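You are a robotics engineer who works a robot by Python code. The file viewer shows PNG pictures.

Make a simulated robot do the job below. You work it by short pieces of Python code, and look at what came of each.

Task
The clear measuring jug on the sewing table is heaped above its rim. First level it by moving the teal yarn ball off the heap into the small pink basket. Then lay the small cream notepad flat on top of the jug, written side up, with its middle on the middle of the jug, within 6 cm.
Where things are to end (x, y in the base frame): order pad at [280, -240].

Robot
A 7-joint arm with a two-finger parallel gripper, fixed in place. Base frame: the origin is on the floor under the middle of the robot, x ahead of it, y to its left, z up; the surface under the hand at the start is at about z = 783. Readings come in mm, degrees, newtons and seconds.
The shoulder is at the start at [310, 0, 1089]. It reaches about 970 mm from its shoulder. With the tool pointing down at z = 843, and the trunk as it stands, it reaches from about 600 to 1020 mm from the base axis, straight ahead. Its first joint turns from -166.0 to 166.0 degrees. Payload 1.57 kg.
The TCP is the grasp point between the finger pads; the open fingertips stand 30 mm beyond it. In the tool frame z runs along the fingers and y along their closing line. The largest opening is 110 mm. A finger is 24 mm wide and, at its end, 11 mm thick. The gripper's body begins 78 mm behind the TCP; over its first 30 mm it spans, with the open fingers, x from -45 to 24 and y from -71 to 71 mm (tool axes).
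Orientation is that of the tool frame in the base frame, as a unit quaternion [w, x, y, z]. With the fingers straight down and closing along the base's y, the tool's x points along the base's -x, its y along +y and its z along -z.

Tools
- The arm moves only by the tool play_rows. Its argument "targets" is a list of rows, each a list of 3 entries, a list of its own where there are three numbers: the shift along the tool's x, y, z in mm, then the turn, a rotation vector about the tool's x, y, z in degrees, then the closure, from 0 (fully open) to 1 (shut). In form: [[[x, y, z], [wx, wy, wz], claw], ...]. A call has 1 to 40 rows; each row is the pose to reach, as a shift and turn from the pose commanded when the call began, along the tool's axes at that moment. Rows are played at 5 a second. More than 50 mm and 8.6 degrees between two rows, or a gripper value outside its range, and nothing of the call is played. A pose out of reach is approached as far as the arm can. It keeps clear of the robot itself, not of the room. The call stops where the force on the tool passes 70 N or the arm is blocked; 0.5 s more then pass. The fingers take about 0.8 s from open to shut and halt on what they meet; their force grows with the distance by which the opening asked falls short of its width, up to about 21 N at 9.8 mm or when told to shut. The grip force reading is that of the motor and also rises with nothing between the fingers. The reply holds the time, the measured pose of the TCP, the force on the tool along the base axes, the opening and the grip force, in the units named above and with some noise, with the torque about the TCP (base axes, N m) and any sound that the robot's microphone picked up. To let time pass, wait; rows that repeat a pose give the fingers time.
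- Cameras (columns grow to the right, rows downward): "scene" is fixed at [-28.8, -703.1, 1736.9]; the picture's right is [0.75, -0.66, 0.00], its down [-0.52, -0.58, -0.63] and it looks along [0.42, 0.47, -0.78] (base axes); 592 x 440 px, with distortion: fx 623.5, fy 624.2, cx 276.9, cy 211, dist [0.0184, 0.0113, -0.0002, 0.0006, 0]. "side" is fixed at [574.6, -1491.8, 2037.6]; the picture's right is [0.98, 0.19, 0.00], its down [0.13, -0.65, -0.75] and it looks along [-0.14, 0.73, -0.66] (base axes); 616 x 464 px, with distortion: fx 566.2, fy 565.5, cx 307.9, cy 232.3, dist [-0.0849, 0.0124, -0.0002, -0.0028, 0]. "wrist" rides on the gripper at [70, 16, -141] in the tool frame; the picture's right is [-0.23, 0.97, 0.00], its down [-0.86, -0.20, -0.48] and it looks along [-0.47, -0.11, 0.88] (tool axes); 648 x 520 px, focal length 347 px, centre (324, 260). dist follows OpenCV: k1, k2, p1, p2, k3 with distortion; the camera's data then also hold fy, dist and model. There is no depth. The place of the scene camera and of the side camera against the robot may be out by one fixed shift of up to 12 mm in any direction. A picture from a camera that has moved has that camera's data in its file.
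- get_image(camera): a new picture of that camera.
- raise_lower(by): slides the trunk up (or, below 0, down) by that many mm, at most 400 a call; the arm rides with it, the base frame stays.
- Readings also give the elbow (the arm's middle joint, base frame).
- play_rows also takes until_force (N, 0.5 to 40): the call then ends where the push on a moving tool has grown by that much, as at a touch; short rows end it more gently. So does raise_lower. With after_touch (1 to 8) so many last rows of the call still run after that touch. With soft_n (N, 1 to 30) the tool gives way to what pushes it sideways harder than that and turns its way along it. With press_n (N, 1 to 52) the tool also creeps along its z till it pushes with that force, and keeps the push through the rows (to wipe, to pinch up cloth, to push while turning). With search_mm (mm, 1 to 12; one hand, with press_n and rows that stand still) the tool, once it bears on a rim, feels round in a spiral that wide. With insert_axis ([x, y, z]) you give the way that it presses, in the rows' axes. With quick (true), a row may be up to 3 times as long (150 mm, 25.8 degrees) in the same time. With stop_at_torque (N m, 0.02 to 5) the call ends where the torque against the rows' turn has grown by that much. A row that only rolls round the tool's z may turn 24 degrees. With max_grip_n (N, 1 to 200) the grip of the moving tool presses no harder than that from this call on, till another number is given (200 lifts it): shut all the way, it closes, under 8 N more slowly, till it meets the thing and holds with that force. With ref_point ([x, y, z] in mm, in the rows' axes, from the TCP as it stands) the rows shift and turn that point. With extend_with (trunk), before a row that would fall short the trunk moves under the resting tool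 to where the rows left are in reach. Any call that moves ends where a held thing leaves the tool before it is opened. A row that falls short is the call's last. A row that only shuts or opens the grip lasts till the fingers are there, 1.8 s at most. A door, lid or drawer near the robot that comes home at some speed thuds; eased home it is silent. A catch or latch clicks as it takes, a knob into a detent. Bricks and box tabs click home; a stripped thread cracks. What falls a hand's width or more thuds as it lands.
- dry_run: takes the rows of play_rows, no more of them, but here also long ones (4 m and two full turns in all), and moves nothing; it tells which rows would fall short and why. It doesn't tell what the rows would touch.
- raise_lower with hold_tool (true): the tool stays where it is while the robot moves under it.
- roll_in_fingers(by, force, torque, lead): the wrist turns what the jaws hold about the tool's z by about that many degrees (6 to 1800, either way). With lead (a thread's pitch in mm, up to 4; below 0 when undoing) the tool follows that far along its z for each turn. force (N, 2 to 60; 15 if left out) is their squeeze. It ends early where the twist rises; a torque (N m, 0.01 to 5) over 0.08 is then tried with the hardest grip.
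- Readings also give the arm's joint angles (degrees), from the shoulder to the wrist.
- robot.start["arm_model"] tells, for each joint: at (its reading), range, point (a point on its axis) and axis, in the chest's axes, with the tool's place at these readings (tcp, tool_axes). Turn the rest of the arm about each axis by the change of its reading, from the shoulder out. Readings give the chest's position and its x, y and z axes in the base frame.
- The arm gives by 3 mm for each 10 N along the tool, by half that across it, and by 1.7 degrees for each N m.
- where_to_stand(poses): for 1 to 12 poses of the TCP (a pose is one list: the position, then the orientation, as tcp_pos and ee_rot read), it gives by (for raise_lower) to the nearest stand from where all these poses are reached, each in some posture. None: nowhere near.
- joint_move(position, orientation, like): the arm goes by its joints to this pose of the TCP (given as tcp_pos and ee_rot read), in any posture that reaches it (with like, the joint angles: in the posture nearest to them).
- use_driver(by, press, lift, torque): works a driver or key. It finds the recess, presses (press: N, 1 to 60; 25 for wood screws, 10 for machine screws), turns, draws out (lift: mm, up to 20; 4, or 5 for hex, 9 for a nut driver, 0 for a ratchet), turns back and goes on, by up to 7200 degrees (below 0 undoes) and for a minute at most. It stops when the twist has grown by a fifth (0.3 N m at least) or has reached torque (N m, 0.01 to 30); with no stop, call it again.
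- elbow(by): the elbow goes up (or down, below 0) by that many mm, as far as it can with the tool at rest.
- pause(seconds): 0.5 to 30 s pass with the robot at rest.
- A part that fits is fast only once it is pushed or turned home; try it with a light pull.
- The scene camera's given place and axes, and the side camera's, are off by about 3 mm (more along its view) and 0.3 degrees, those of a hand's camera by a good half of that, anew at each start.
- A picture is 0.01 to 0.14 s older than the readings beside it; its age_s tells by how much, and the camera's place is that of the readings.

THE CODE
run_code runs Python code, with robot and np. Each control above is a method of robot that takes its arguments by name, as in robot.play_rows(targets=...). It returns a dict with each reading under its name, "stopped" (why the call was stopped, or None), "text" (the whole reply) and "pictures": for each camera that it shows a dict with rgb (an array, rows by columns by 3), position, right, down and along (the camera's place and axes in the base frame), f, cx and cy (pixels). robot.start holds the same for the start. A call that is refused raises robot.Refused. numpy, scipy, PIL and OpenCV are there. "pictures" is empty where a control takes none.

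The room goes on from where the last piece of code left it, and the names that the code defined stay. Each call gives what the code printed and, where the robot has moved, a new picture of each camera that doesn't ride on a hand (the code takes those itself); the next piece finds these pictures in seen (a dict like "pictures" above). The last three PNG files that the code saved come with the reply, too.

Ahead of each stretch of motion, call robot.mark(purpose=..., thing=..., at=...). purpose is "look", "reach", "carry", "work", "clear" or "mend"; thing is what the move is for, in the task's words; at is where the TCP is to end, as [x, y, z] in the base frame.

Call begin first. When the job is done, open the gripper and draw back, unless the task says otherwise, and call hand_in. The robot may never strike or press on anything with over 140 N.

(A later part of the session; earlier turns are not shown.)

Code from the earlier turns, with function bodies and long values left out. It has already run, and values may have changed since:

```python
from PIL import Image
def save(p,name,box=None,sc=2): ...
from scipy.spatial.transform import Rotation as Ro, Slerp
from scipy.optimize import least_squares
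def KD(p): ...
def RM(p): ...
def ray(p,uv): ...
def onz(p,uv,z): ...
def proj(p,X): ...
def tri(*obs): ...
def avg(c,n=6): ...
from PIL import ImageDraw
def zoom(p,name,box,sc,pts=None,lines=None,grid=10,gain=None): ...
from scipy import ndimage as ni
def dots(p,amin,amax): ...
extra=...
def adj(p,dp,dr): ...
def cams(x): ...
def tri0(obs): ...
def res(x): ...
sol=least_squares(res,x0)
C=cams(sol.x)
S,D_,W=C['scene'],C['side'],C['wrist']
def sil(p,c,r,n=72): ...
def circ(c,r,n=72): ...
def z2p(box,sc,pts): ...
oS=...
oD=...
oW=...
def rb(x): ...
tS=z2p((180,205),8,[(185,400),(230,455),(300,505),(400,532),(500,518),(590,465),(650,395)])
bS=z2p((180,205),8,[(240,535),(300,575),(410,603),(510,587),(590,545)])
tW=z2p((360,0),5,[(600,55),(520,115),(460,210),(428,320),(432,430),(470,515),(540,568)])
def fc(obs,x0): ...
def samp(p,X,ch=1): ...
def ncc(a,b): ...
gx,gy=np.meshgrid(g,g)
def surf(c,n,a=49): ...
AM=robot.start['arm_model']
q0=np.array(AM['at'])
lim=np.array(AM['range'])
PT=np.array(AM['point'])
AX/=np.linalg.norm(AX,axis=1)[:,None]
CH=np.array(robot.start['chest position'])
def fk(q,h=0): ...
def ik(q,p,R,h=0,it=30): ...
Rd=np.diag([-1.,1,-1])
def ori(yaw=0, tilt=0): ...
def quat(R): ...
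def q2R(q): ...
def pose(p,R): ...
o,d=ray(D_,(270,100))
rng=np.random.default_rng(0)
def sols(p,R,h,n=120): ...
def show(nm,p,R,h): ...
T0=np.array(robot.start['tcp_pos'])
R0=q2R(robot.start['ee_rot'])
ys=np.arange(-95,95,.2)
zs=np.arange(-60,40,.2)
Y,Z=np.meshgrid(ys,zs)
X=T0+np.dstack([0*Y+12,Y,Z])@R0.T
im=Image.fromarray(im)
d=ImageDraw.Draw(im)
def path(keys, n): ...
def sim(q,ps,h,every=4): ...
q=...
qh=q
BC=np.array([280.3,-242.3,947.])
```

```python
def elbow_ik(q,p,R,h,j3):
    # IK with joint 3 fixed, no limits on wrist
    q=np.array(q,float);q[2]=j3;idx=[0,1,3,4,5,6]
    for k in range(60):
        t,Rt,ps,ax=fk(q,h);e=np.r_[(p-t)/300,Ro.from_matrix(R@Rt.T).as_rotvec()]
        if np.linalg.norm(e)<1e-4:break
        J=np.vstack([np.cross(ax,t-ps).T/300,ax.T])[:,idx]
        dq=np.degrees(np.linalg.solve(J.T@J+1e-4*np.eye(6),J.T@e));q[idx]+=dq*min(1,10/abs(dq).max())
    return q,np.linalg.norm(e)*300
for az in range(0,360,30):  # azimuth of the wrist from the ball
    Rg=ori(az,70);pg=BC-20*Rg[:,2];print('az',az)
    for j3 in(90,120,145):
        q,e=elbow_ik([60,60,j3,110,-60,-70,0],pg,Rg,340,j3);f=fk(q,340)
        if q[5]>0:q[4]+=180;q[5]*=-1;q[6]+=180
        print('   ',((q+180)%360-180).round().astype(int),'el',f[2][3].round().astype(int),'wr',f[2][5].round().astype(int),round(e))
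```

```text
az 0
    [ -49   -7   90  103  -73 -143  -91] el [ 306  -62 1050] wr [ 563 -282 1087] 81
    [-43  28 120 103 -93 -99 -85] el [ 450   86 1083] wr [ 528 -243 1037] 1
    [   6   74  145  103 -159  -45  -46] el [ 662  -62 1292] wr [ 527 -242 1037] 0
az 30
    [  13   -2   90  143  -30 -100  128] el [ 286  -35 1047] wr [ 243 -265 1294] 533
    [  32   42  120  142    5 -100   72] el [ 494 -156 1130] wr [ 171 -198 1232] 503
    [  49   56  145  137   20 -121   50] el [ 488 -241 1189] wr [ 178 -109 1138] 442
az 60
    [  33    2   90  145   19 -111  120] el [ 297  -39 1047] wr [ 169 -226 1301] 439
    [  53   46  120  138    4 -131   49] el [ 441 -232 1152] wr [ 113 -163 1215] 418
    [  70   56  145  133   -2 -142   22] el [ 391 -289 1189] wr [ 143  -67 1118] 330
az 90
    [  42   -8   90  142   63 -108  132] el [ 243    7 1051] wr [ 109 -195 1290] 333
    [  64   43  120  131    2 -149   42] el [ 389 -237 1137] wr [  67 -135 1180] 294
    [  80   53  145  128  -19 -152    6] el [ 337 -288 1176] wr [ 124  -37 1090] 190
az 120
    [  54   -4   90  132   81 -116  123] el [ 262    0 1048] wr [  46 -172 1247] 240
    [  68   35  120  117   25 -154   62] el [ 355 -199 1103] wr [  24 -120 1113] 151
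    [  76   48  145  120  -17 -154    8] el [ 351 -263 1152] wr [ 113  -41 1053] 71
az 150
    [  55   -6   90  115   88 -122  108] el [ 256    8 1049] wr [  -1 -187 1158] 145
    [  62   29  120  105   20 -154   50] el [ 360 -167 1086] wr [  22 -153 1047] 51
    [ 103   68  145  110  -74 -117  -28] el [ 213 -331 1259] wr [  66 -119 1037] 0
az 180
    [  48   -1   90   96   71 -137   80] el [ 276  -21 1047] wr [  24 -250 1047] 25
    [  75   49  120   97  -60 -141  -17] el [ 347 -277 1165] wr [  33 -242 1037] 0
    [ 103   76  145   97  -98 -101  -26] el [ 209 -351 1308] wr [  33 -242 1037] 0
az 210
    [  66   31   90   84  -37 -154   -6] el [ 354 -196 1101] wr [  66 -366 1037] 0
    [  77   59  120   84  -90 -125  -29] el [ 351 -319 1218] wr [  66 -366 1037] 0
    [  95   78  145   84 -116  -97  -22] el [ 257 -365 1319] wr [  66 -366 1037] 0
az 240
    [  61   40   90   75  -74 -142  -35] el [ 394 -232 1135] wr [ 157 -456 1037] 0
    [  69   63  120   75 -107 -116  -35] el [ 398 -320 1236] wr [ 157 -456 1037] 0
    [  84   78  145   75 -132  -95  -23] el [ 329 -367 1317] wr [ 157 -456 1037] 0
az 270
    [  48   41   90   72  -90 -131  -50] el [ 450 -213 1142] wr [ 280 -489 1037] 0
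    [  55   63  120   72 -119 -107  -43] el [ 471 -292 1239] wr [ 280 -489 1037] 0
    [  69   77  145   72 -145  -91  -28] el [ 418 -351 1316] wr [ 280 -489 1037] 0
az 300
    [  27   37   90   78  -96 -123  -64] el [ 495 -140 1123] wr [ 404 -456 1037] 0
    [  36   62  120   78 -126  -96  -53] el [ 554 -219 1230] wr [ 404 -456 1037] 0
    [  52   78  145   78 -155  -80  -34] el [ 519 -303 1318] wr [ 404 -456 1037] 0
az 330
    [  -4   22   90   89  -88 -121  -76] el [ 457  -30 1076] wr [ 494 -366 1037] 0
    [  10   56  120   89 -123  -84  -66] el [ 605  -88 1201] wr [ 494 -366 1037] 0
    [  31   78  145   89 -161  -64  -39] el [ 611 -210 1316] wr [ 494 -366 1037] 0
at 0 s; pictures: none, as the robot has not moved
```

```python
def swing(Ra,Rb,t):
    a,b=Ra[:,2],Rb[:,2];ax=np.cross(a,b);n=np.linalg.norm(ax)
    rv=ax/n*np.arctan2(n,a@b) if n>1e-9 else np.zeros(3)
    Rm=Ro.from_rotvec(rv).as_matrix()@Ra;tw=Ro.from_matrix(Rm.T@Rb).as_rotvec()
    return Ro.from_rotvec(rv*t).as_matrix()@Ra@Ro.from_rotvec(tw*t).as_matrix()
def ease(n,a=.25):
    t=(np.arange(n)+.5)/n;v=np.minimum(1,np.minimum(t,1-t)/a);return np.cumsum(v)/v.sum()
def wr(p,R):return np.array(p)-243*R[:,2]
def xmax(p,R,h=340):
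    v=wr(p,R)-(CH+[0,0,h+1]);d=np.linalg.norm(v);a=(384**2-341**2+d*d)/(2*d)
    return 309+384*np.cos(np.arccos(v[0]/d)-np.arccos(a/384))
def boxpts(x,y,z,n=5):return np.array(np.meshgrid(np.linspace(*x,n),np.linspace(*y,n),np.linspace(*z,n))).reshape(3,-1).T
HAND=np.vstack([boxpts((-12,12),(55,71),(-78,30)),boxpts((-12,12),(-71,-55),(-78,30)),boxpts((-45,26),(-75,75),(-135,-78)),boxpts((55,98),(-5,38),(-175,-130)),boxpts((-42,42),(-42,42),(-285,-135))])
def dbox(P,lo,hi):return np.linalg.norm(np.maximum(0,np.maximum(lo-P,P-hi)),axis=1).min()
def dcyl(P,c,r,top):return np.hypot(np.maximum(0,np.linalg.norm(P[:,:2]-c,axis=1)-r),np.maximum(0,P[:,2]-top)).min()
MLO,MHI=np.array([232,-900,783]),np.array([348,-470,1092])
u=rng.normal(size=(300,3));BALL=49*u/np.linalg.norm(u,axis=1)[:,None]+[0,0,20]
def clr(p,R,ball=False):
    P=p+(np.vstack([HAND,BALL]) if ball else HAND)@R.T
    return dict(mach=dbox(P,MLO,MHI),lever=dbox(P,np.array([276,-480,948]),np.array([304,-422,965])),can=dcyl(P,[578,-352],38,1000),jug=dcyl(P,[280,-242],59,926),bask=dbox(P,np.array([479,-690,783]),np.array([580,-417,914])),wall=688-P[:,0].max(),elbow=xmax(p,R))
def report(ps,ball=False,ev=2):
    for i,(p,R,*_) in enumerate(ps):
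        if i%ev==0 or i==len(ps)-1:print(i,np.round(p).astype(int),{k:int(v) for k,v in clr(p,R,ball).items()})
Rg=ori(-47,68);pg=BC-19*Rg[:,2];ppre=pg+[0,0,62]-8*Rg[:,2]
Rr=ori(0,-22);pr=np.array([529.4,-482,893])-19*Rr[:,2]
def wpath(p0,Ra,p1,Rb,ts):
    out=[]
    for t in ts:
        R=swing(Ra,Rb,t);out.append((wr(p0,Ra)*(1-t)+wr(p1,Rb)*t+243*R[:,2],R))
    return out
A=wpath(T0,R0,ppre,Rg,ease(14));report(A+[(pg,Rg)]);q=sim(qh,A+[(pg,Rg)],340)
B=[((pg+[0,0,55])*(1-t)+(pr+[0,0,95])*t,swing(Rg,Rr,t)) for t in ease(16)];report(B+[(pr,Rr)],True);q=sim(q,B+[(pr,Rr)],340)
def boxl(lo,hi):
    L=[]
    for z in(lo[2],hi[2]):L.append([[lo[0],lo[1],z],[hi[0],lo[1],z],[hi[0],hi[1],z],[lo[0],hi[1],z],[lo[0],lo[1],z]])
    for x in(lo[0],hi[0]):
        for y in(lo[1],hi[1]):L.append([[x,y,lo[2]],[x,y,hi[2]]])
    return L
L=boxl([232,-700,950],MHI)
zoom(S,'a.png',(270,260,592,440),4,lines=L,grid=20);zoom(D_,'b.png',(200,200,400,400),5,lines=L,grid=20);zoom(W,'c.png',(0,0,400,300),3,lines=L,grid=20)
```

```text
0 [ 317 -415 1195] {'mach': 71, 'lever': 199, 'can': 267, 'jug': 244, 'bask': 291, 'wall': 323, 'elbow': 609}
2 [ 310 -393 1161] {'mach': 32, 'lever': 158, 'can': 254, 'jug': 213, 'bask': 268, 'wall': 303, 'elbow': 617}
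4 [ 300 -356 1112] {'mach': 45, 'lever': 102, 'can': 244, 'jug': 165, 'bask': 247, 'wall': 267, 'elbow': 626}
6 [ 292 -322 1075] {'mach': 37, 'lever': 80, 'can': 204, 'jug': 121, 'bask': 238, 'wall': 234, 'elbow': 629}
8 [ 289 -293 1047] {'mach': 31, 'lever': 91, 'can': 166, 'jug': 87, 'bask': 208, 'wall': 205, 'elbow': 628}
10 [ 292 -271 1028] {'mach': 46, 'lever': 66, 'can': 120, 'jug': 72, 'bask': 175, 'wall': 181, 'elbow': 622}
12 [ 297 -262 1020] {'mach': 53, 'lever': 60, 'can': 98, 'jug': 70, 'bask': 148, 'wall': 170, 'elbow': 616}
14 [ 292 -255  954] {'mach': 59, 'lever': 30, 'can': 65, 'jug': 5, 'bask': 87, 'wall': 174, 'elbow': 592}
3 [ 305 -374 1136] [  29   81   93  121  -95  -88 -140] el [ 620 -217 1368] wr [ 347 -420 1370] 0.0
7 [ 290 -307 1060] [  22   67  102  112 -105  -89 -108] el [ 618 -165 1271] wr [ 397 -422 1245] 0.0
11 [ 294 -265 1023] [  18   56  106   97 -116  -99  -77] el [ 594 -129 1206] wr [ 444 -425 1128] 0.0
14 [ 292 -255  954] [  19   50  109   85 -112 -100  -66] el [ 566 -129 1174] wr [ 446 -420 1045] 0.0
0 [ 295 -258 1009] {'mach': 57, 'lever': 53, 'can': 92, 'jug': 26, 'bask': 140, 'wall': 172, 'elbow': 613}
2 [ 314 -276 1009] {'mach': 39, 'lever': 49, 'can': 91, 'jug': 24, 'bask': 146, 'wall': 165, 'elbow': 616}
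4 [ 350 -312 1008] {'mach': 25, 'lever': 55, 'can': 94, 'jug': 24, 'bask': 139, 'wall': 161, 'elbow': 618}
6 [ 388 -350 1008] {'mach': 14, 'lever': 46, 'can': 93, 'jug': 56, 'bask': 96, 'wall': 168, 'elbow': 619}
8 [ 426 -387 1007] {'mach': 33, 'lever': 81, 'can': 69, 'jug': 105, 'bask': 51, 'wall': 182, 'elbow': 619}
10 [ 465 -425 1006] {'mach': 44, 'lever': 116, 'can': 43, 'jug': 159, 'bask': 26, 'wall': 172, 'elbow': 617}
12 [ 501 -461 1006] {'mach': 24, 'lever': 153, 'can': 26, 'jug': 212, 'bask': 23, 'wall': 133, 'elbow': 616}
14 [ 520 -480 1006] {'mach': 30, 'lever': 147, 'can': 28, 'jug': 233, 'bask': 24, 'wall': 112, 'elbow': 614}
16 [ 522 -482  911] {'mach': 17, 'lever': 84, 'can': 29, 'jug': 181, 'bask': 0, 'wall': 109, 'elbow': 590}
3 [ 331 -293 1009] [  21   61  105   94 -110  -99  -82] el [ 602 -154 1234] wr [ 454 -448 1149] 0.0
7 [ 407 -369 1007] [  27   73  105   96  -95  -94 -101] el [ 616 -195 1307] wr [ 449 -479 1220] 0.0
11 [ 484 -444 1006] [  30   80  109   97  -74  -88 -123] el [ 616 -216 1349] wr [ 435 -484 1241] 0.0
15 [ 522 -482 1006] [  31   81  112   97  -61  -85 -135] el [ 613 -222 1354] wr [ 431 -482 1231] 0.0
16 [ 522 -482  911] [  34   73  117   87  -55  -78 -135] el [ 589 -228 1298] wr [ 431 -482 1136] 0.0
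at 0 s; pictures: a.png, b.png, c.png
```

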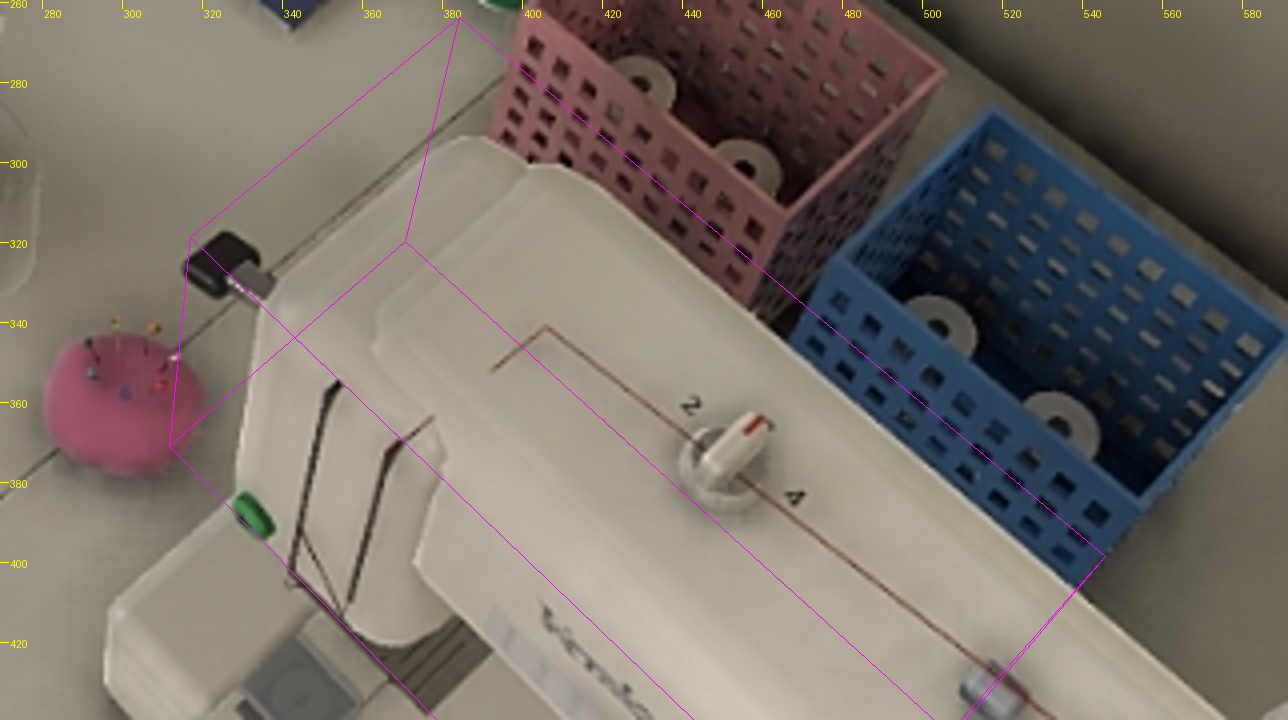

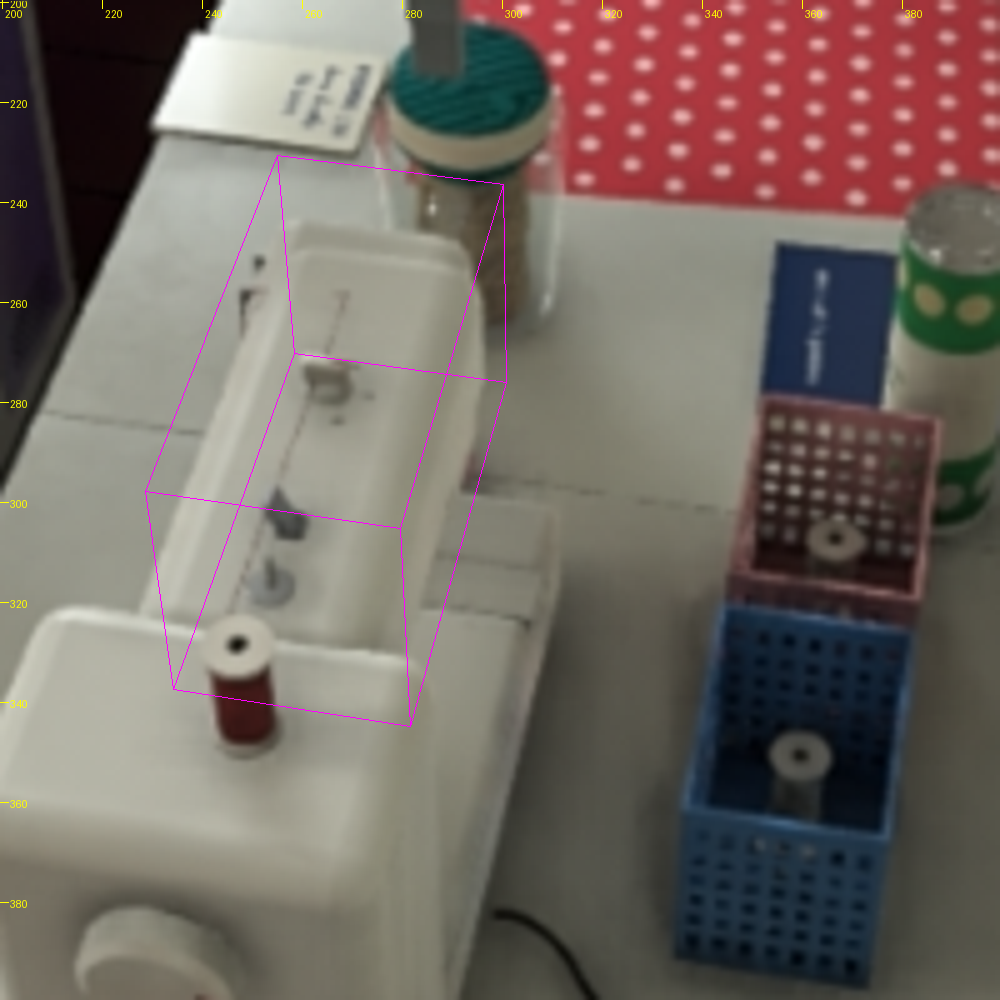

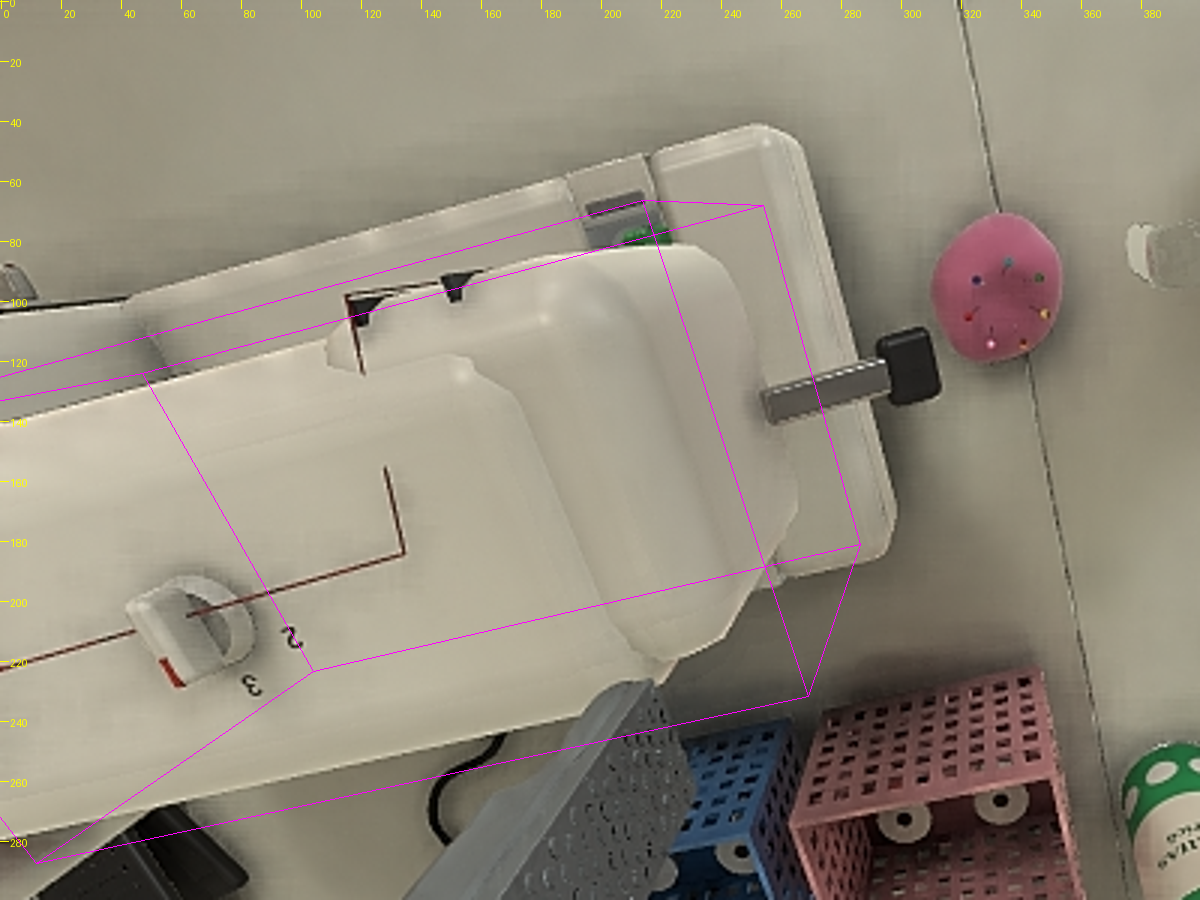

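```python
def rows(ps,cur):
    p0=np.array(cur['tcp_pos']);Ra=q2R(cur['ee_rot'])
    return [[(Ra.T@(np.array(p)-p0)).round(2).tolist(),np.degrees(Ro.from_matrix(Ra.T@R).as_rotvec()).round(3).tolist(),float(c)] for p,R,c in ps]
def brief(r):print({k:r[k] for k in r if k not in('text','pictures','chest axes','arm_model')})
robot.mark(purpose='reach',thing='teal yarn ball',at=pg.round().tolist())
cur=robot.raise_lower(by=340,hold_tool=True);print(cur['text'])
```

```text
time_s: 5.5
tcp_pos: [318.1, -417.6, 1198.9]
ee_rot: [-0.001, 0.0, 1.0, 0.001]
force: [0.9, 0.5, -0.1]
moment: [-0.03, -0.01, -0.01]
width: 110.0
gripper_force: 0.0
joint angles: [33.0, 90.8, 87.9, 122.0, -91.9, -91.3, -155.1]
elbow: [609.5, -238.7, 1435.4]
trunk travel left (down, up): [-604.0, 6.0]
chest position: [309.3, -1.1, 1426.0]
chest axes: [[1.0, 0.0, -0.0005], [0.0, 1.0, 0.0007], [0.0005, -0.0007, 1.0]]
at 5 s; pictures: scene, side
```

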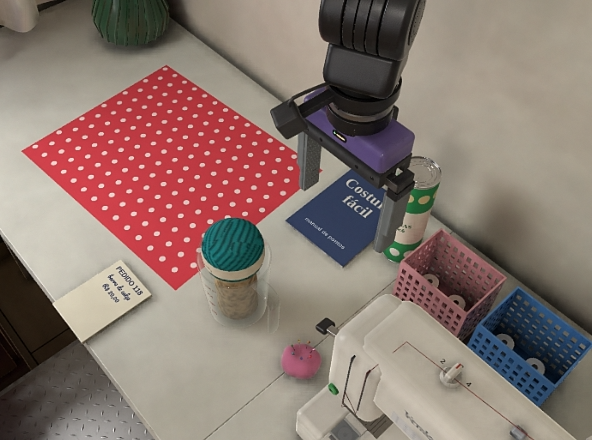

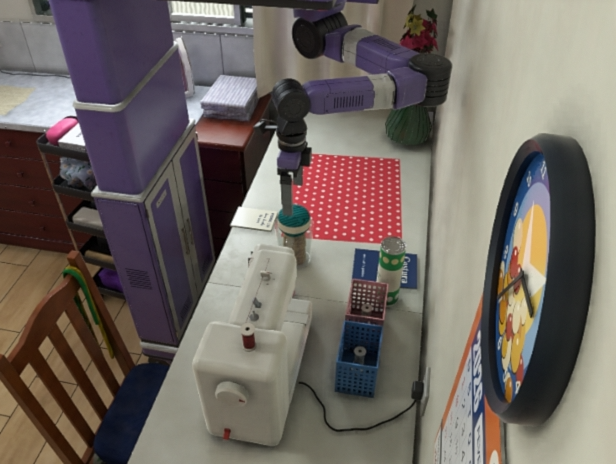

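```python
def fix(p,c):
    x=sol.x
    if c=='wrist':return p
    q=dict(C[c]);q['rgb']=p['rgb'];return q
Dn=fix(avg('side'),'side');zoom(Dn,'a.png',(380,20,480,130),8)
o,d=ray(Dn,(451,68));print('elbow edge',o+d*(-239-o[1])/d[1])
Rg=ori(-48,69);pg=BC-19*Rg[:,2];ppre=pg+[0,0,50]-6*Rg[:,2]
ts=ease(15)
A=[(p+np.array([-20,0,-4])*4*t*(1-t),R) for (p,R),t in zip(wpath(np.array(cur['tcp_pos']),q2R(cur['ee_rot']),ppre,Rg,ts),ts)]
report(A+[(pg,Rg)],ev=1);q=sim(np.array(cur['joint angles']),A+[(pg,Rg)],340)
print([int(np.linalg.norm(p+HAND@R.T-BC,axis=1).min()-49) for p,R in A])
print(robot.dry_run(targets=rows([(p,R,0) for p,R in A+[(pg,Rg)]],cur))['text'])
```

```text
elbow edge [ 660.04663766 -239.         1463.66715224]
0 [ 316 -415 1195] {'mach': 71, 'lever': 198, 'can': 268, 'jug': 243, 'bask': 292, 'wall': 324, 'elbow': 609}
1 [ 311 -408 1182] {'mach': 56, 'lever': 184, 'can': 264, 'jug': 232, 'bask': 283, 'wall': 321, 'elbow': 610}
2 [ 303 -396 1162] {'mach': 33, 'lever': 160, 'can': 260, 'jug': 214, 'bask': 272, 'wall': 314, 'elbow': 612}
3 [ 294 -379 1137] {'mach': 25, 'lever': 130, 'can': 257, 'jug': 189, 'bask': 262, 'wall': 302, 'elbow': 614}
4 [ 285 -361 1112] {'mach': 39, 'lever': 102, 'can': 257, 'jug': 165, 'bask': 256, 'wall': 290, 'elbow': 615}
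5 [ 278 -344 1091] {'mach': 41, 'lever': 83, 'can': 240, 'jug': 145, 'bask': 256, 'wall': 276, 'elbow': 617}
6 [ 273 -328 1072] {'mach': 34, 'lever': 78, 'can': 221, 'jug': 124, 'bask': 250, 'wall': 263, 'elbow': 618}
7 [ 270 -313 1056] {'mach': 30, 'lever': 85, 'can': 204, 'jug': 102, 'bask': 234, 'wall': 248, 'elbow': 618}
8 [ 269 -300 1042] {'mach': 27, 'lever': 88, 'can': 185, 'jug': 85, 'bask': 219, 'wall': 234, 'elbow': 618}
9 [ 271 -287 1030] {'mach': 34, 'lever': 71, 'can': 161, 'jug': 73, 'bask': 204, 'wall': 219, 'elbow': 617}
10 [ 276 -277 1021] {'mach': 41, 'lever': 60, 'can': 138, 'jug': 64, 'bask': 184, 'wall': 204, 'elbow': 615}
11 [ 283 -268 1013] {'mach': 47, 'lever': 54, 'can': 119, 'jug': 59, 'bask': 163, 'wall': 190, 'elbow': 612}
12 [ 290 -263 1009] {'mach': 51, 'lever': 50, 'can': 102, 'jug': 57, 'bask': 145, 'wall': 180, 'elbow': 609}
13 [ 294 -260 1007] {'mach': 53, 'lever': 48, 'can': 91, 'jug': 57, 'bask': 134, 'wall': 174, 'elbow': 608}
14 [ 296 -260 1006] {'mach': 54, 'lever': 47, 'can': 88, 'jug': 58, 'bask': 131, 'wall': 172, 'elbow': 607}
15 [ 292 -255  954] {'mach': 58, 'lever': 27, 'can': 69, 'jug': 5, 'bask': 83, 'wall': 176, 'elbow': 587}
3 [ 294 -379 1137] [  31   82   93  121  -94  -88 -143] el [ 612 -229 1372] wr [ 331 -420 1373] 0.0
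7 [ 270 -313 1056] [  25   67  102  113 -102  -87 -113] el [ 609 -183 1273] wr [ 369 -424 1248] 0.0
11 [ 283 -268 1013] [  20   56  107   97 -114  -96  -80] el [ 591 -140 1208] wr [ 426 -427 1129] 0.0
15 [ 292 -255  954] [  21   50  109   83 -113 -101  -64] el [ 564 -135 1175] wr [ 444 -424 1041] 0.0
[193, 180, 160, 133, 107, 83, 62, 43, 29, 18, 13, 12, 14, 16, 17]
every row is in reach
at 5 s; pictures: scene, side, a.png
```

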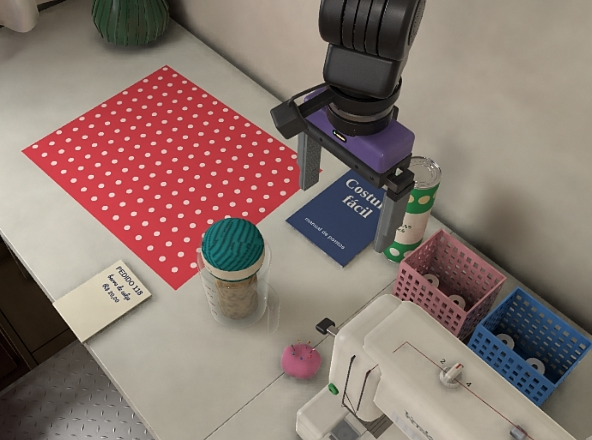

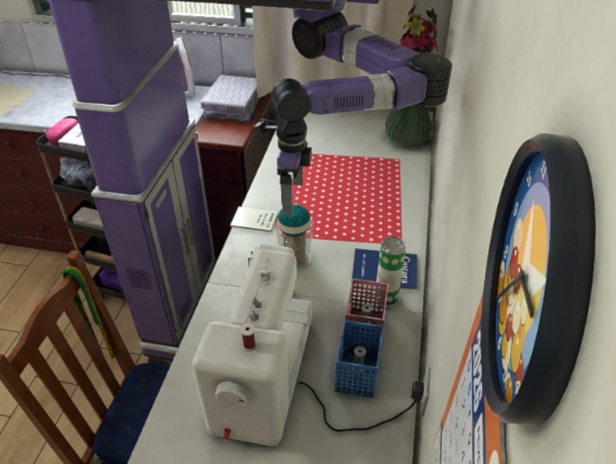

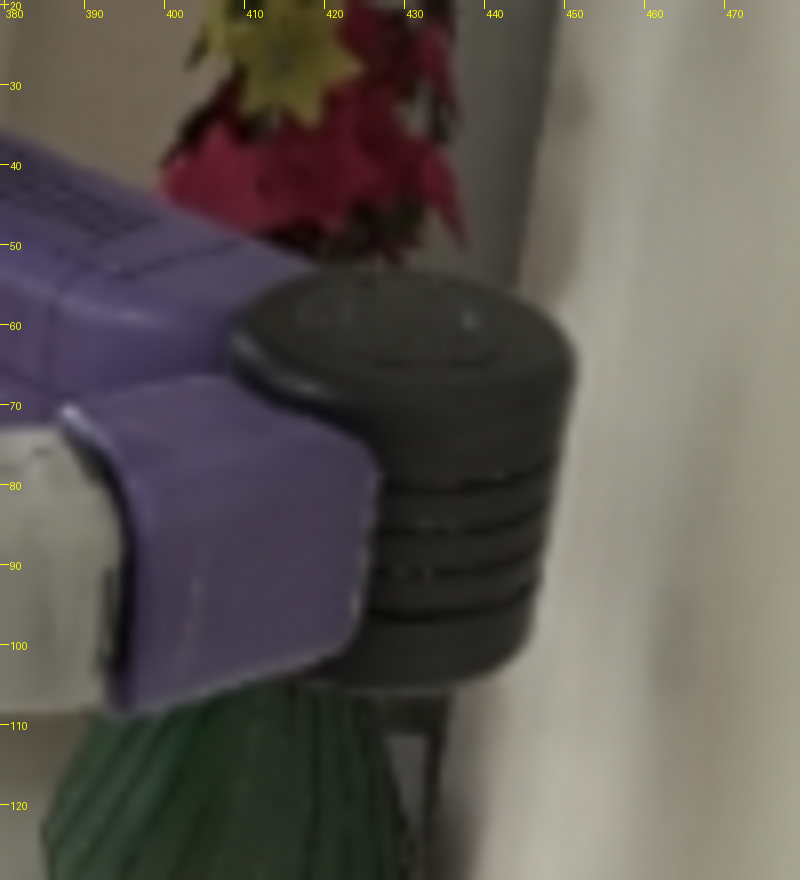

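```python
A=[(p+np.array([-19,0,5])*4*t*(1-t),R) for (p,R),t in zip(wpath(np.array(cur['tcp_pos']),q2R(cur['ee_rot']),ppre,Rg,ts),ts)]
robot.mark(purpose='reach',thing='teal yarn ball',at=pg.round().tolist())
cur=robot.play_rows(targets=rows([(p,R,0) for p,R in A],cur));brief(cur)
print(ppre,quat(Rg))
W1=avg('wrist');S1=fix(avg('scene'),'scene')
L=[circ([280.3,-242.6,959.8],47.6),circ([280.3,-242.6,934],47.4),circ([280,-241,922],58)]
zoom(W1,'a.png',(0,0,648,520),2,lines=L,grid=20)
zoom(W1,'b.png',(200,180,460,380),5,grid=10)
```

```text
{'stopped': None, 'time_s': 8.9, 'tcp_pos': [297.9, -260.0, 1006.4], 'ee_rot': [-0.517, 0.335, 0.754, 0.229], 'force': [-0.5, 0.6, 0.4], 'moment': [0.0, -0.01, -0.03], 'width': 110.0, 'gripper_force': 0.1, 'joint angles': [19.1, 54.7, 108.0, 91.1, -118.0, -100.5, -70.4], 'elbow': [584.8, -133.8, 1197.6], "joints allow a turn about the tool's z of": [240.0, -130.0], 'trunk travel left (down, up)': [-604.0, 6.0], 'chest position': [311.4, -1.3, 1428.2]}
[ 295.91718092 -259.64463658 1005.95919874] [-0.5174378449231198, 0.33520231943097245, 0.7528767361399518, 0.23037817142400288]
at 9 s; pictures: scene, side, a.png, b.png
```

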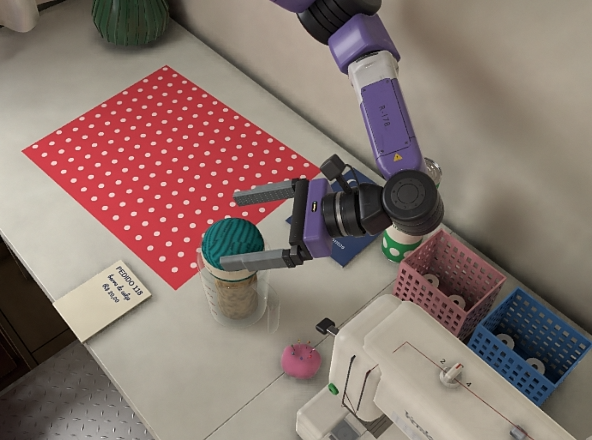

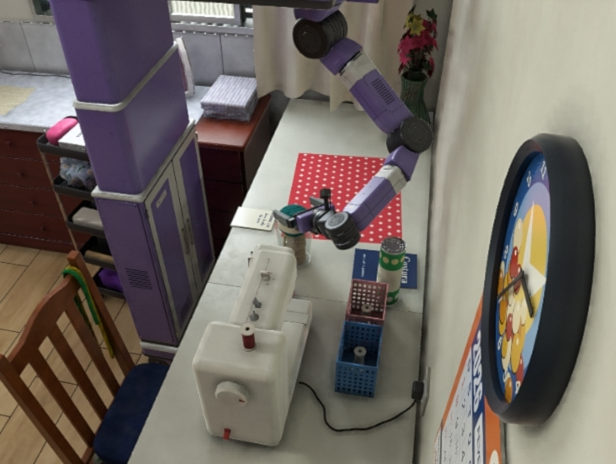

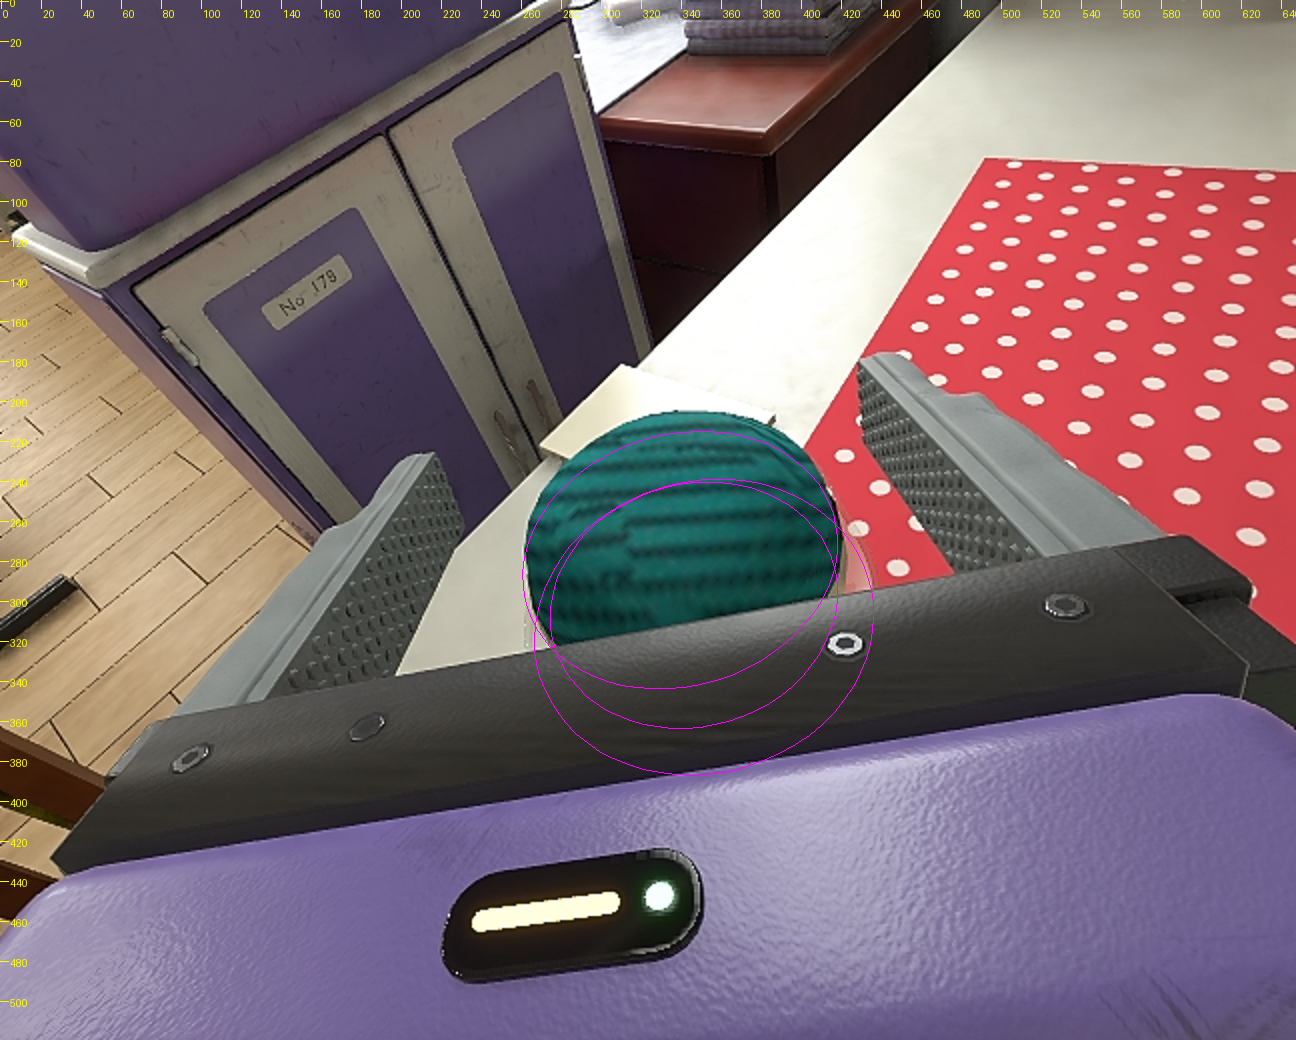

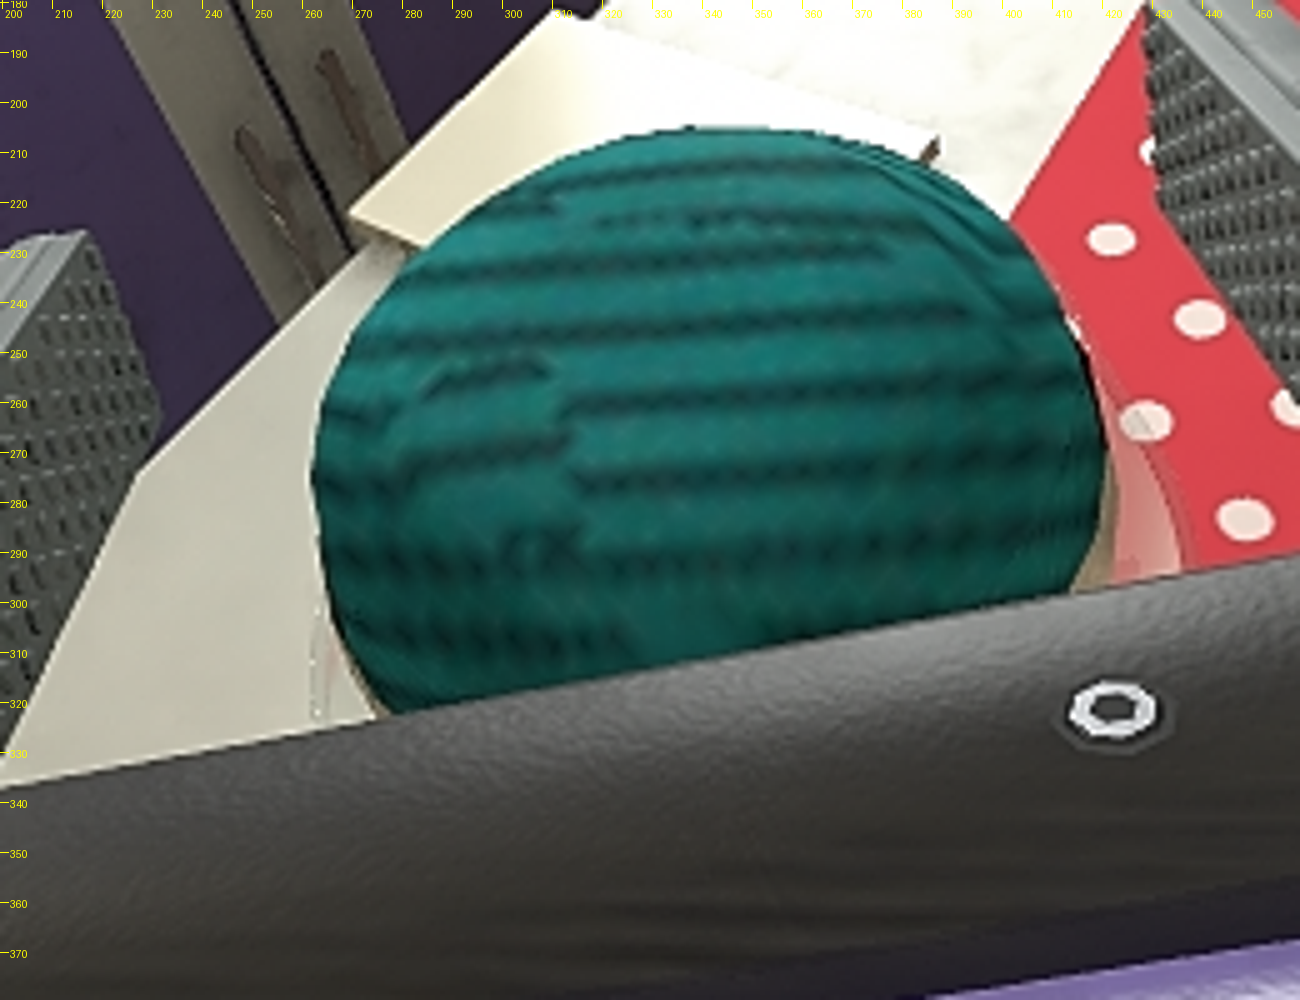

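```python
oW1=z2p((200,180),5,[(375,718),(330,610),(311,470),(345,345),(430,238),(560,158),(720,126),(860,143),(980,200),(1060,300),(1105,420),(1116,540)])
def supp_res(x,p,u):
    o,d=ray(p,u);c=x[:3];t0=(c-o)@d;P=o+np.outer(t0+np.linspace(-30,30,121),d)-c
    g=((np.hypot(P[:,0],P[:,1])/x[3])**x[5]+(abs(P[:,2])/x[4])**x[5])**(1/x[5]);return (g.min()-1)*47
f1=tri((W1,z2p((200,180),5,[(560,410)])[0]),(W,z2p((360,0),5,[(648,345)])[0]),(S,z2p((192,210),14,[(680,455)])[0]));print(f1)
def rs(x):
    r=[supp_res(x,p,u)*w for p,o,w in((S,oS,1),(D_,oD,.4),(W,oW,1),(W1,oW1,1.5)) for u in o]
    for p,o in((S,tS+bS),(W,tW)):
        pass
    return r
se=least_squares(rs,[280,-242,947,48,39,2.6],diff_step=1e-4);print(se.x.round(2),np.round(se.fun,1))
def surf2(x):
    rr=np.hypot(gx,gy);return np.dstack([se.x[0]+gx,se.x[1]+gy,x[0]+x[1]*(np.clip(1-(rr/48.5)**x[2],0,1)**(1/x[2])-1)])
m=np.hypot(gx,gy)<30
for pa,pb in((W,W1),(S,W1)):
    out=[]
    for top in np.arange(978,996,.5):
      for n in(2,2.3,2.6,3):
        X=surf2([top,40,n]);a=ni.gaussian_filter(samp(pa,X),.5);b=ni.gaussian_filter(samp(pb,X),1)
        a=(a-ni.gaussian_filter(a,4))[m];b=(b-ni.gaussian_filter(b,4))[m];out.append(((a*b).sum()/np.sqrt((a*a).sum()*(b*b).sum()),top,n))
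    print(max(out))
rimS=z2p((192,210),14,[(70,720),(92,848),(512,1088),(620,1098),(1097,650),(1070,520),(1020,880)])
rimW=z2p((360,0),5,[(325,380),(345,255),(385,160),(490,40),(350,500),(440,590),(550,628),(640,605)])
rimW1=z2p((200,180),5,[(310,680),(1183,560),(1160,470)])
print('rim',fc(((S,rimS),(W,rimW),(W1,rimW1)),[280,-240,922,58]))
for k,u in zip(['p1','p2','p4'],z2p((200,180),5,[(553,12),(347,211),(938,133)])):
    print(k,tri((S,extra[k]['scene']),(D_,extra[k]['side']),(W1,u)))
zoom(W1,'a.png',(255,170,400,240),9)
print(W1['position'],np.array(cur['tcp_pos'])+q2R(cur['ee_rot'])@[70,16,-141])
```

```text
(array([ 281.4, -259.2,  985.2]), [1.7, 0.8, 2.4])
[ 280.66 -241.32  944.94   49.     42.66    2.65] [-0.7 -0.5 -0.7 -0.6 -0.1  0.4  1.  -0.7 -0.4 -0.4  0.4 -0.6  0.5 -0.5
 -0.8 -1.1 -0.9 -0.4 -0.4 -0.1  0.5 -0.4 -0.3  0.2 -0.  -0.5 -0.5 -0.1
 -0.2 -0.1  0.4 -0.3 -0.   0.1  0.9  0.4 -0.2  0.1  0.6  0.2 -0.5 -0.9
  0.3  0.9  0.4  0.  -0.3  0.2  1.3  0.3  0.   0.2]
(np.float64(0.8649646778575854), np.float64(986.5), 3)
(np.float64(0.8508018985726002), np.float64(986.0), 3)
rim (array([ 280.2, -242. ,  928.1,   58.7]), array([-0.8,  0.9, -0.9,  0.5, -1.2, -1.6, -0.6,  0.7, -0.2, -0.1, -0.5,
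        1.6,  0.2,  1.5, -0.6,  0.4, -0.2,  0.8]))
p1 (array([ 36.3, -32. , 793.5]), [0.7, 0.5, 0.7])
p2 (array([  35.9, -130.4,  793. ]), [1.0, 0.9, 1.8])
p4 (array([175.2, -31.6, 792.7]), [0.7, 0.4, 1.0])
[ 380.5 -328.5 1122.3] [ 381.12629242 -327.97498178 1122.54553845]
at 9 s; pictures: a.png
```

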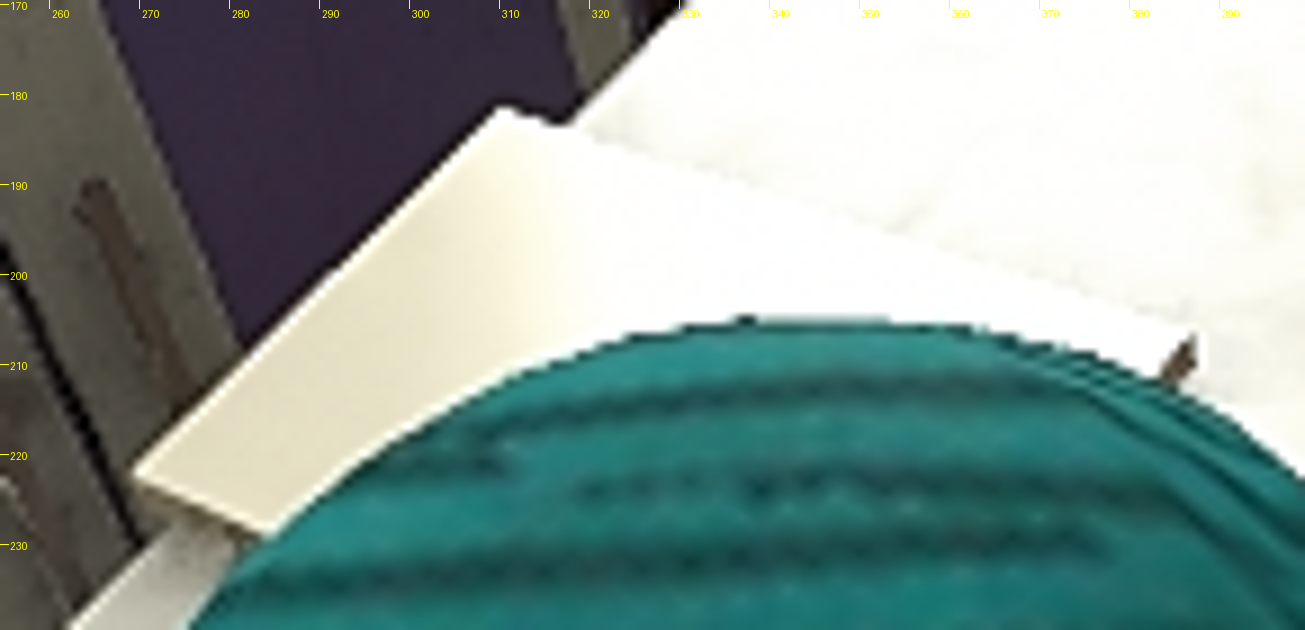

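```python
BC=np.array([280.7,-241.4,945.]);pg=BC+[0,0,4.5]-17.5*Rg[:,2]
def line(cur,p1,R1,n,c,a=.3):
    p0=np.array(cur['tcp_pos']);Ra=q2R(cur['ee_rot'])
    return [(p0*(1-t)+np.array(p1)*t,swing(Ra,R1,t),c) for t in ease(n,a)]
robot.mark(purpose='reach',thing='teal yarn ball',at=pg.round().tolist())
cur=robot.play_rows(targets=rows(line(cur,pg,Rg,6,0),cur),until_force=4);brief(cur);print(pg)
if cur['stopped'] is None and np.linalg.norm(np.array(cur['tcp_pos'])-pg)<3:
    Wg0=avg('wrist',3)
    cur=robot.play_rows(targets=[[[0,0,0],[0,0,0],1]],max_grip_n=15);brief(cur)
W2=avg('wrist');zoom(W2,'a.png',(0,0,648,520),2,grid=20)
```

```text
{'stopped': None, 'time_s': 12.1, 'tcp_pos': [290.0, -250.9, 956.4], 'ee_rot': [-0.516, 0.335, 0.754, 0.229], 'force': [-0.3, 0.7, 0.5], 'moment': [-0.01, -0.01, 0.0], 'width': 110.0, 'gripper_force': 0.1, 'joint angles': [20.1, 50.9, 110.2, 85.0, -113.8, -99.6, -65.4], 'elbow': [567.7, -132.9, 1176.9], "joints allow a turn about the tool's z of": [240.0, -130.0], 'trunk travel left (down, up)': [-604.0, 6.0], 'chest position': [311.4, -1.3, 1427.7]}
[ 291.63202665 -253.5412456   955.77143912]
at 12 s; pictures: scene, side, a.png
```

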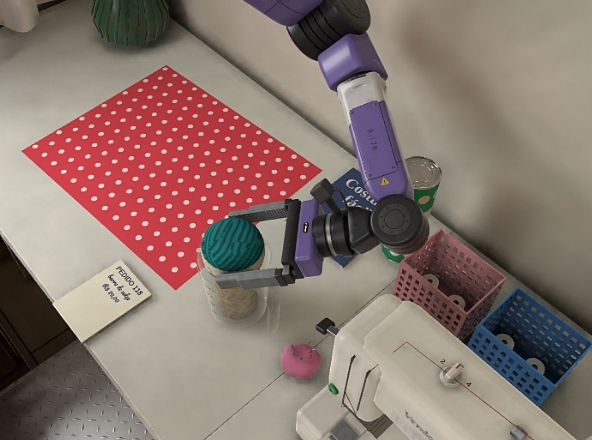

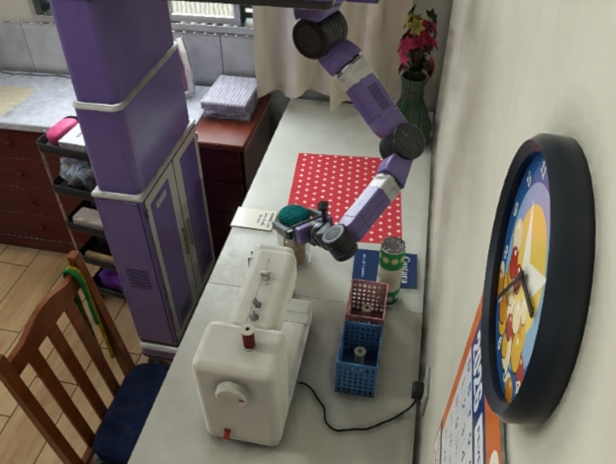

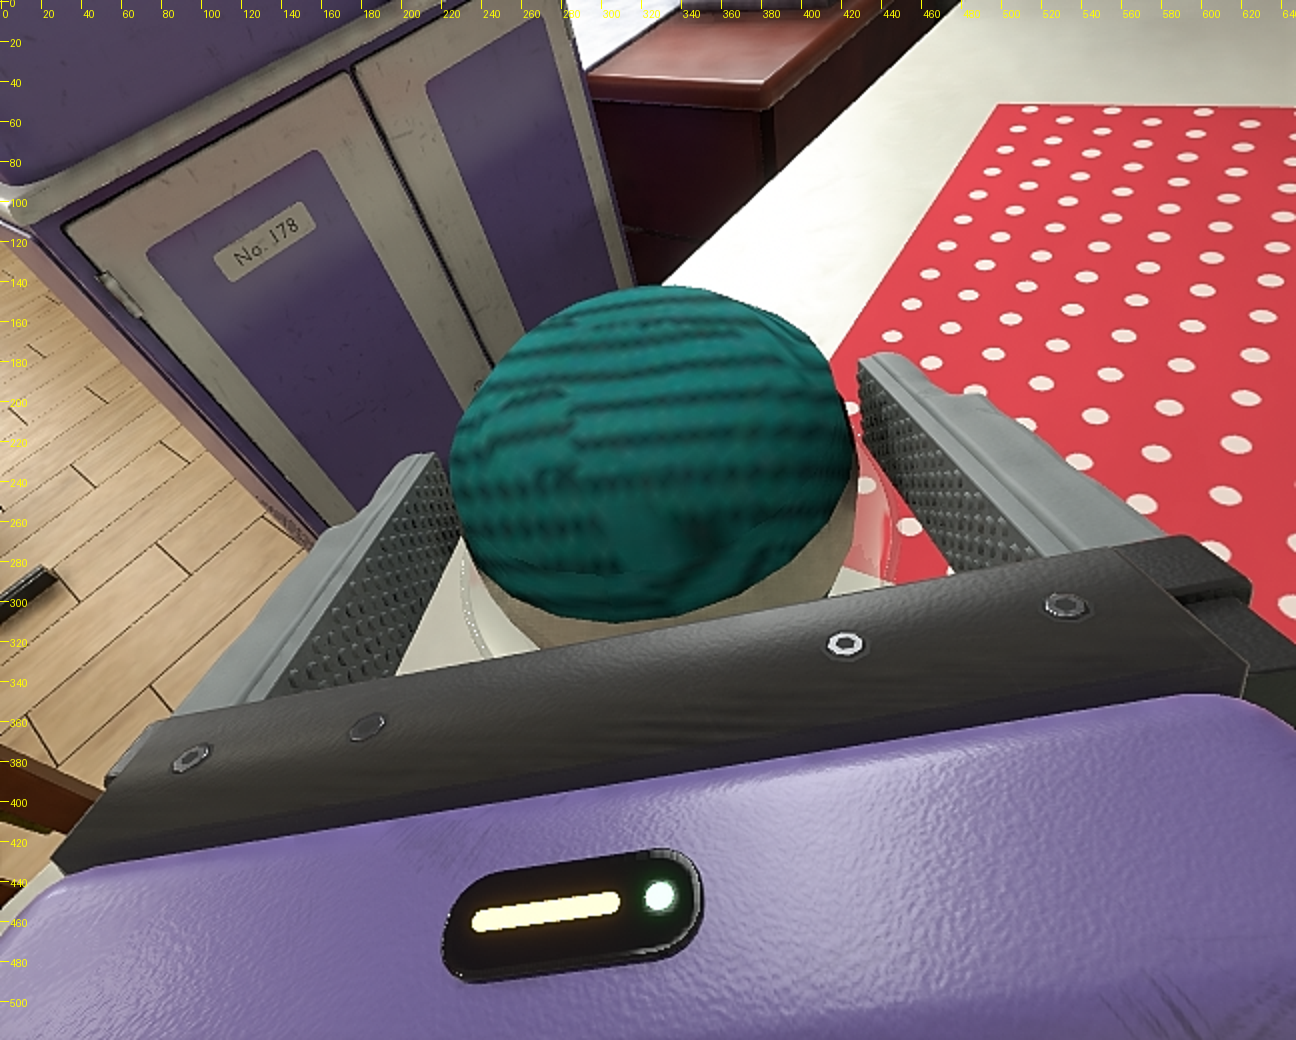

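```python
cur=robot.play_rows(targets=[[[0,0,0],[0,0,0],1]],max_grip_n=15);brief(cur)
W3=avg('wrist');zoom(W3,'a.png',(160,120,500,360),4,grid=20)
Rc=q2R(cur['ee_rot']);ball_t=Rc.T@(BC-np.array(cur['tcp_pos']));axis_t=Rc.T@[0,0,1];print(ball_t,axis_t)
S3=fix(avg('scene'),'scene');zoom(S3,'b.png',(180,195,320,345),7)
```

```text
{'stopped': None, 'time_s': 13.6, 'tcp_pos': [290.4, -251.2, 956.2], 'ee_rot': [-0.517, 0.335, 0.754, 0.229], 'force': [-0.4, 0.1, -0.2], 'mean force': [0.08, 0.0, 0.06], 'moment': [-0.01, 0.01, -0.04], 'width': 82.9, 'gripper_force': 8.3, 'joint angles': [20.2, 50.9, 110.1, 84.8, -113.9, -99.8, -65.3], 'elbow': [567.7, -132.9, 1176.9], "joints allow a turn about the tool's z of": [240.0, -130.0], 'trunk travel left (down, up)': [-604.0, 6.0], 'chest position': [311.4, -1.3, 1427.7]}
[-5.47550194 -0.60777214 16.88844254] [ 0.93262673 -0.0010575  -0.36084104]
at 14 s; pictures: scene, side, a.png, b.png
```

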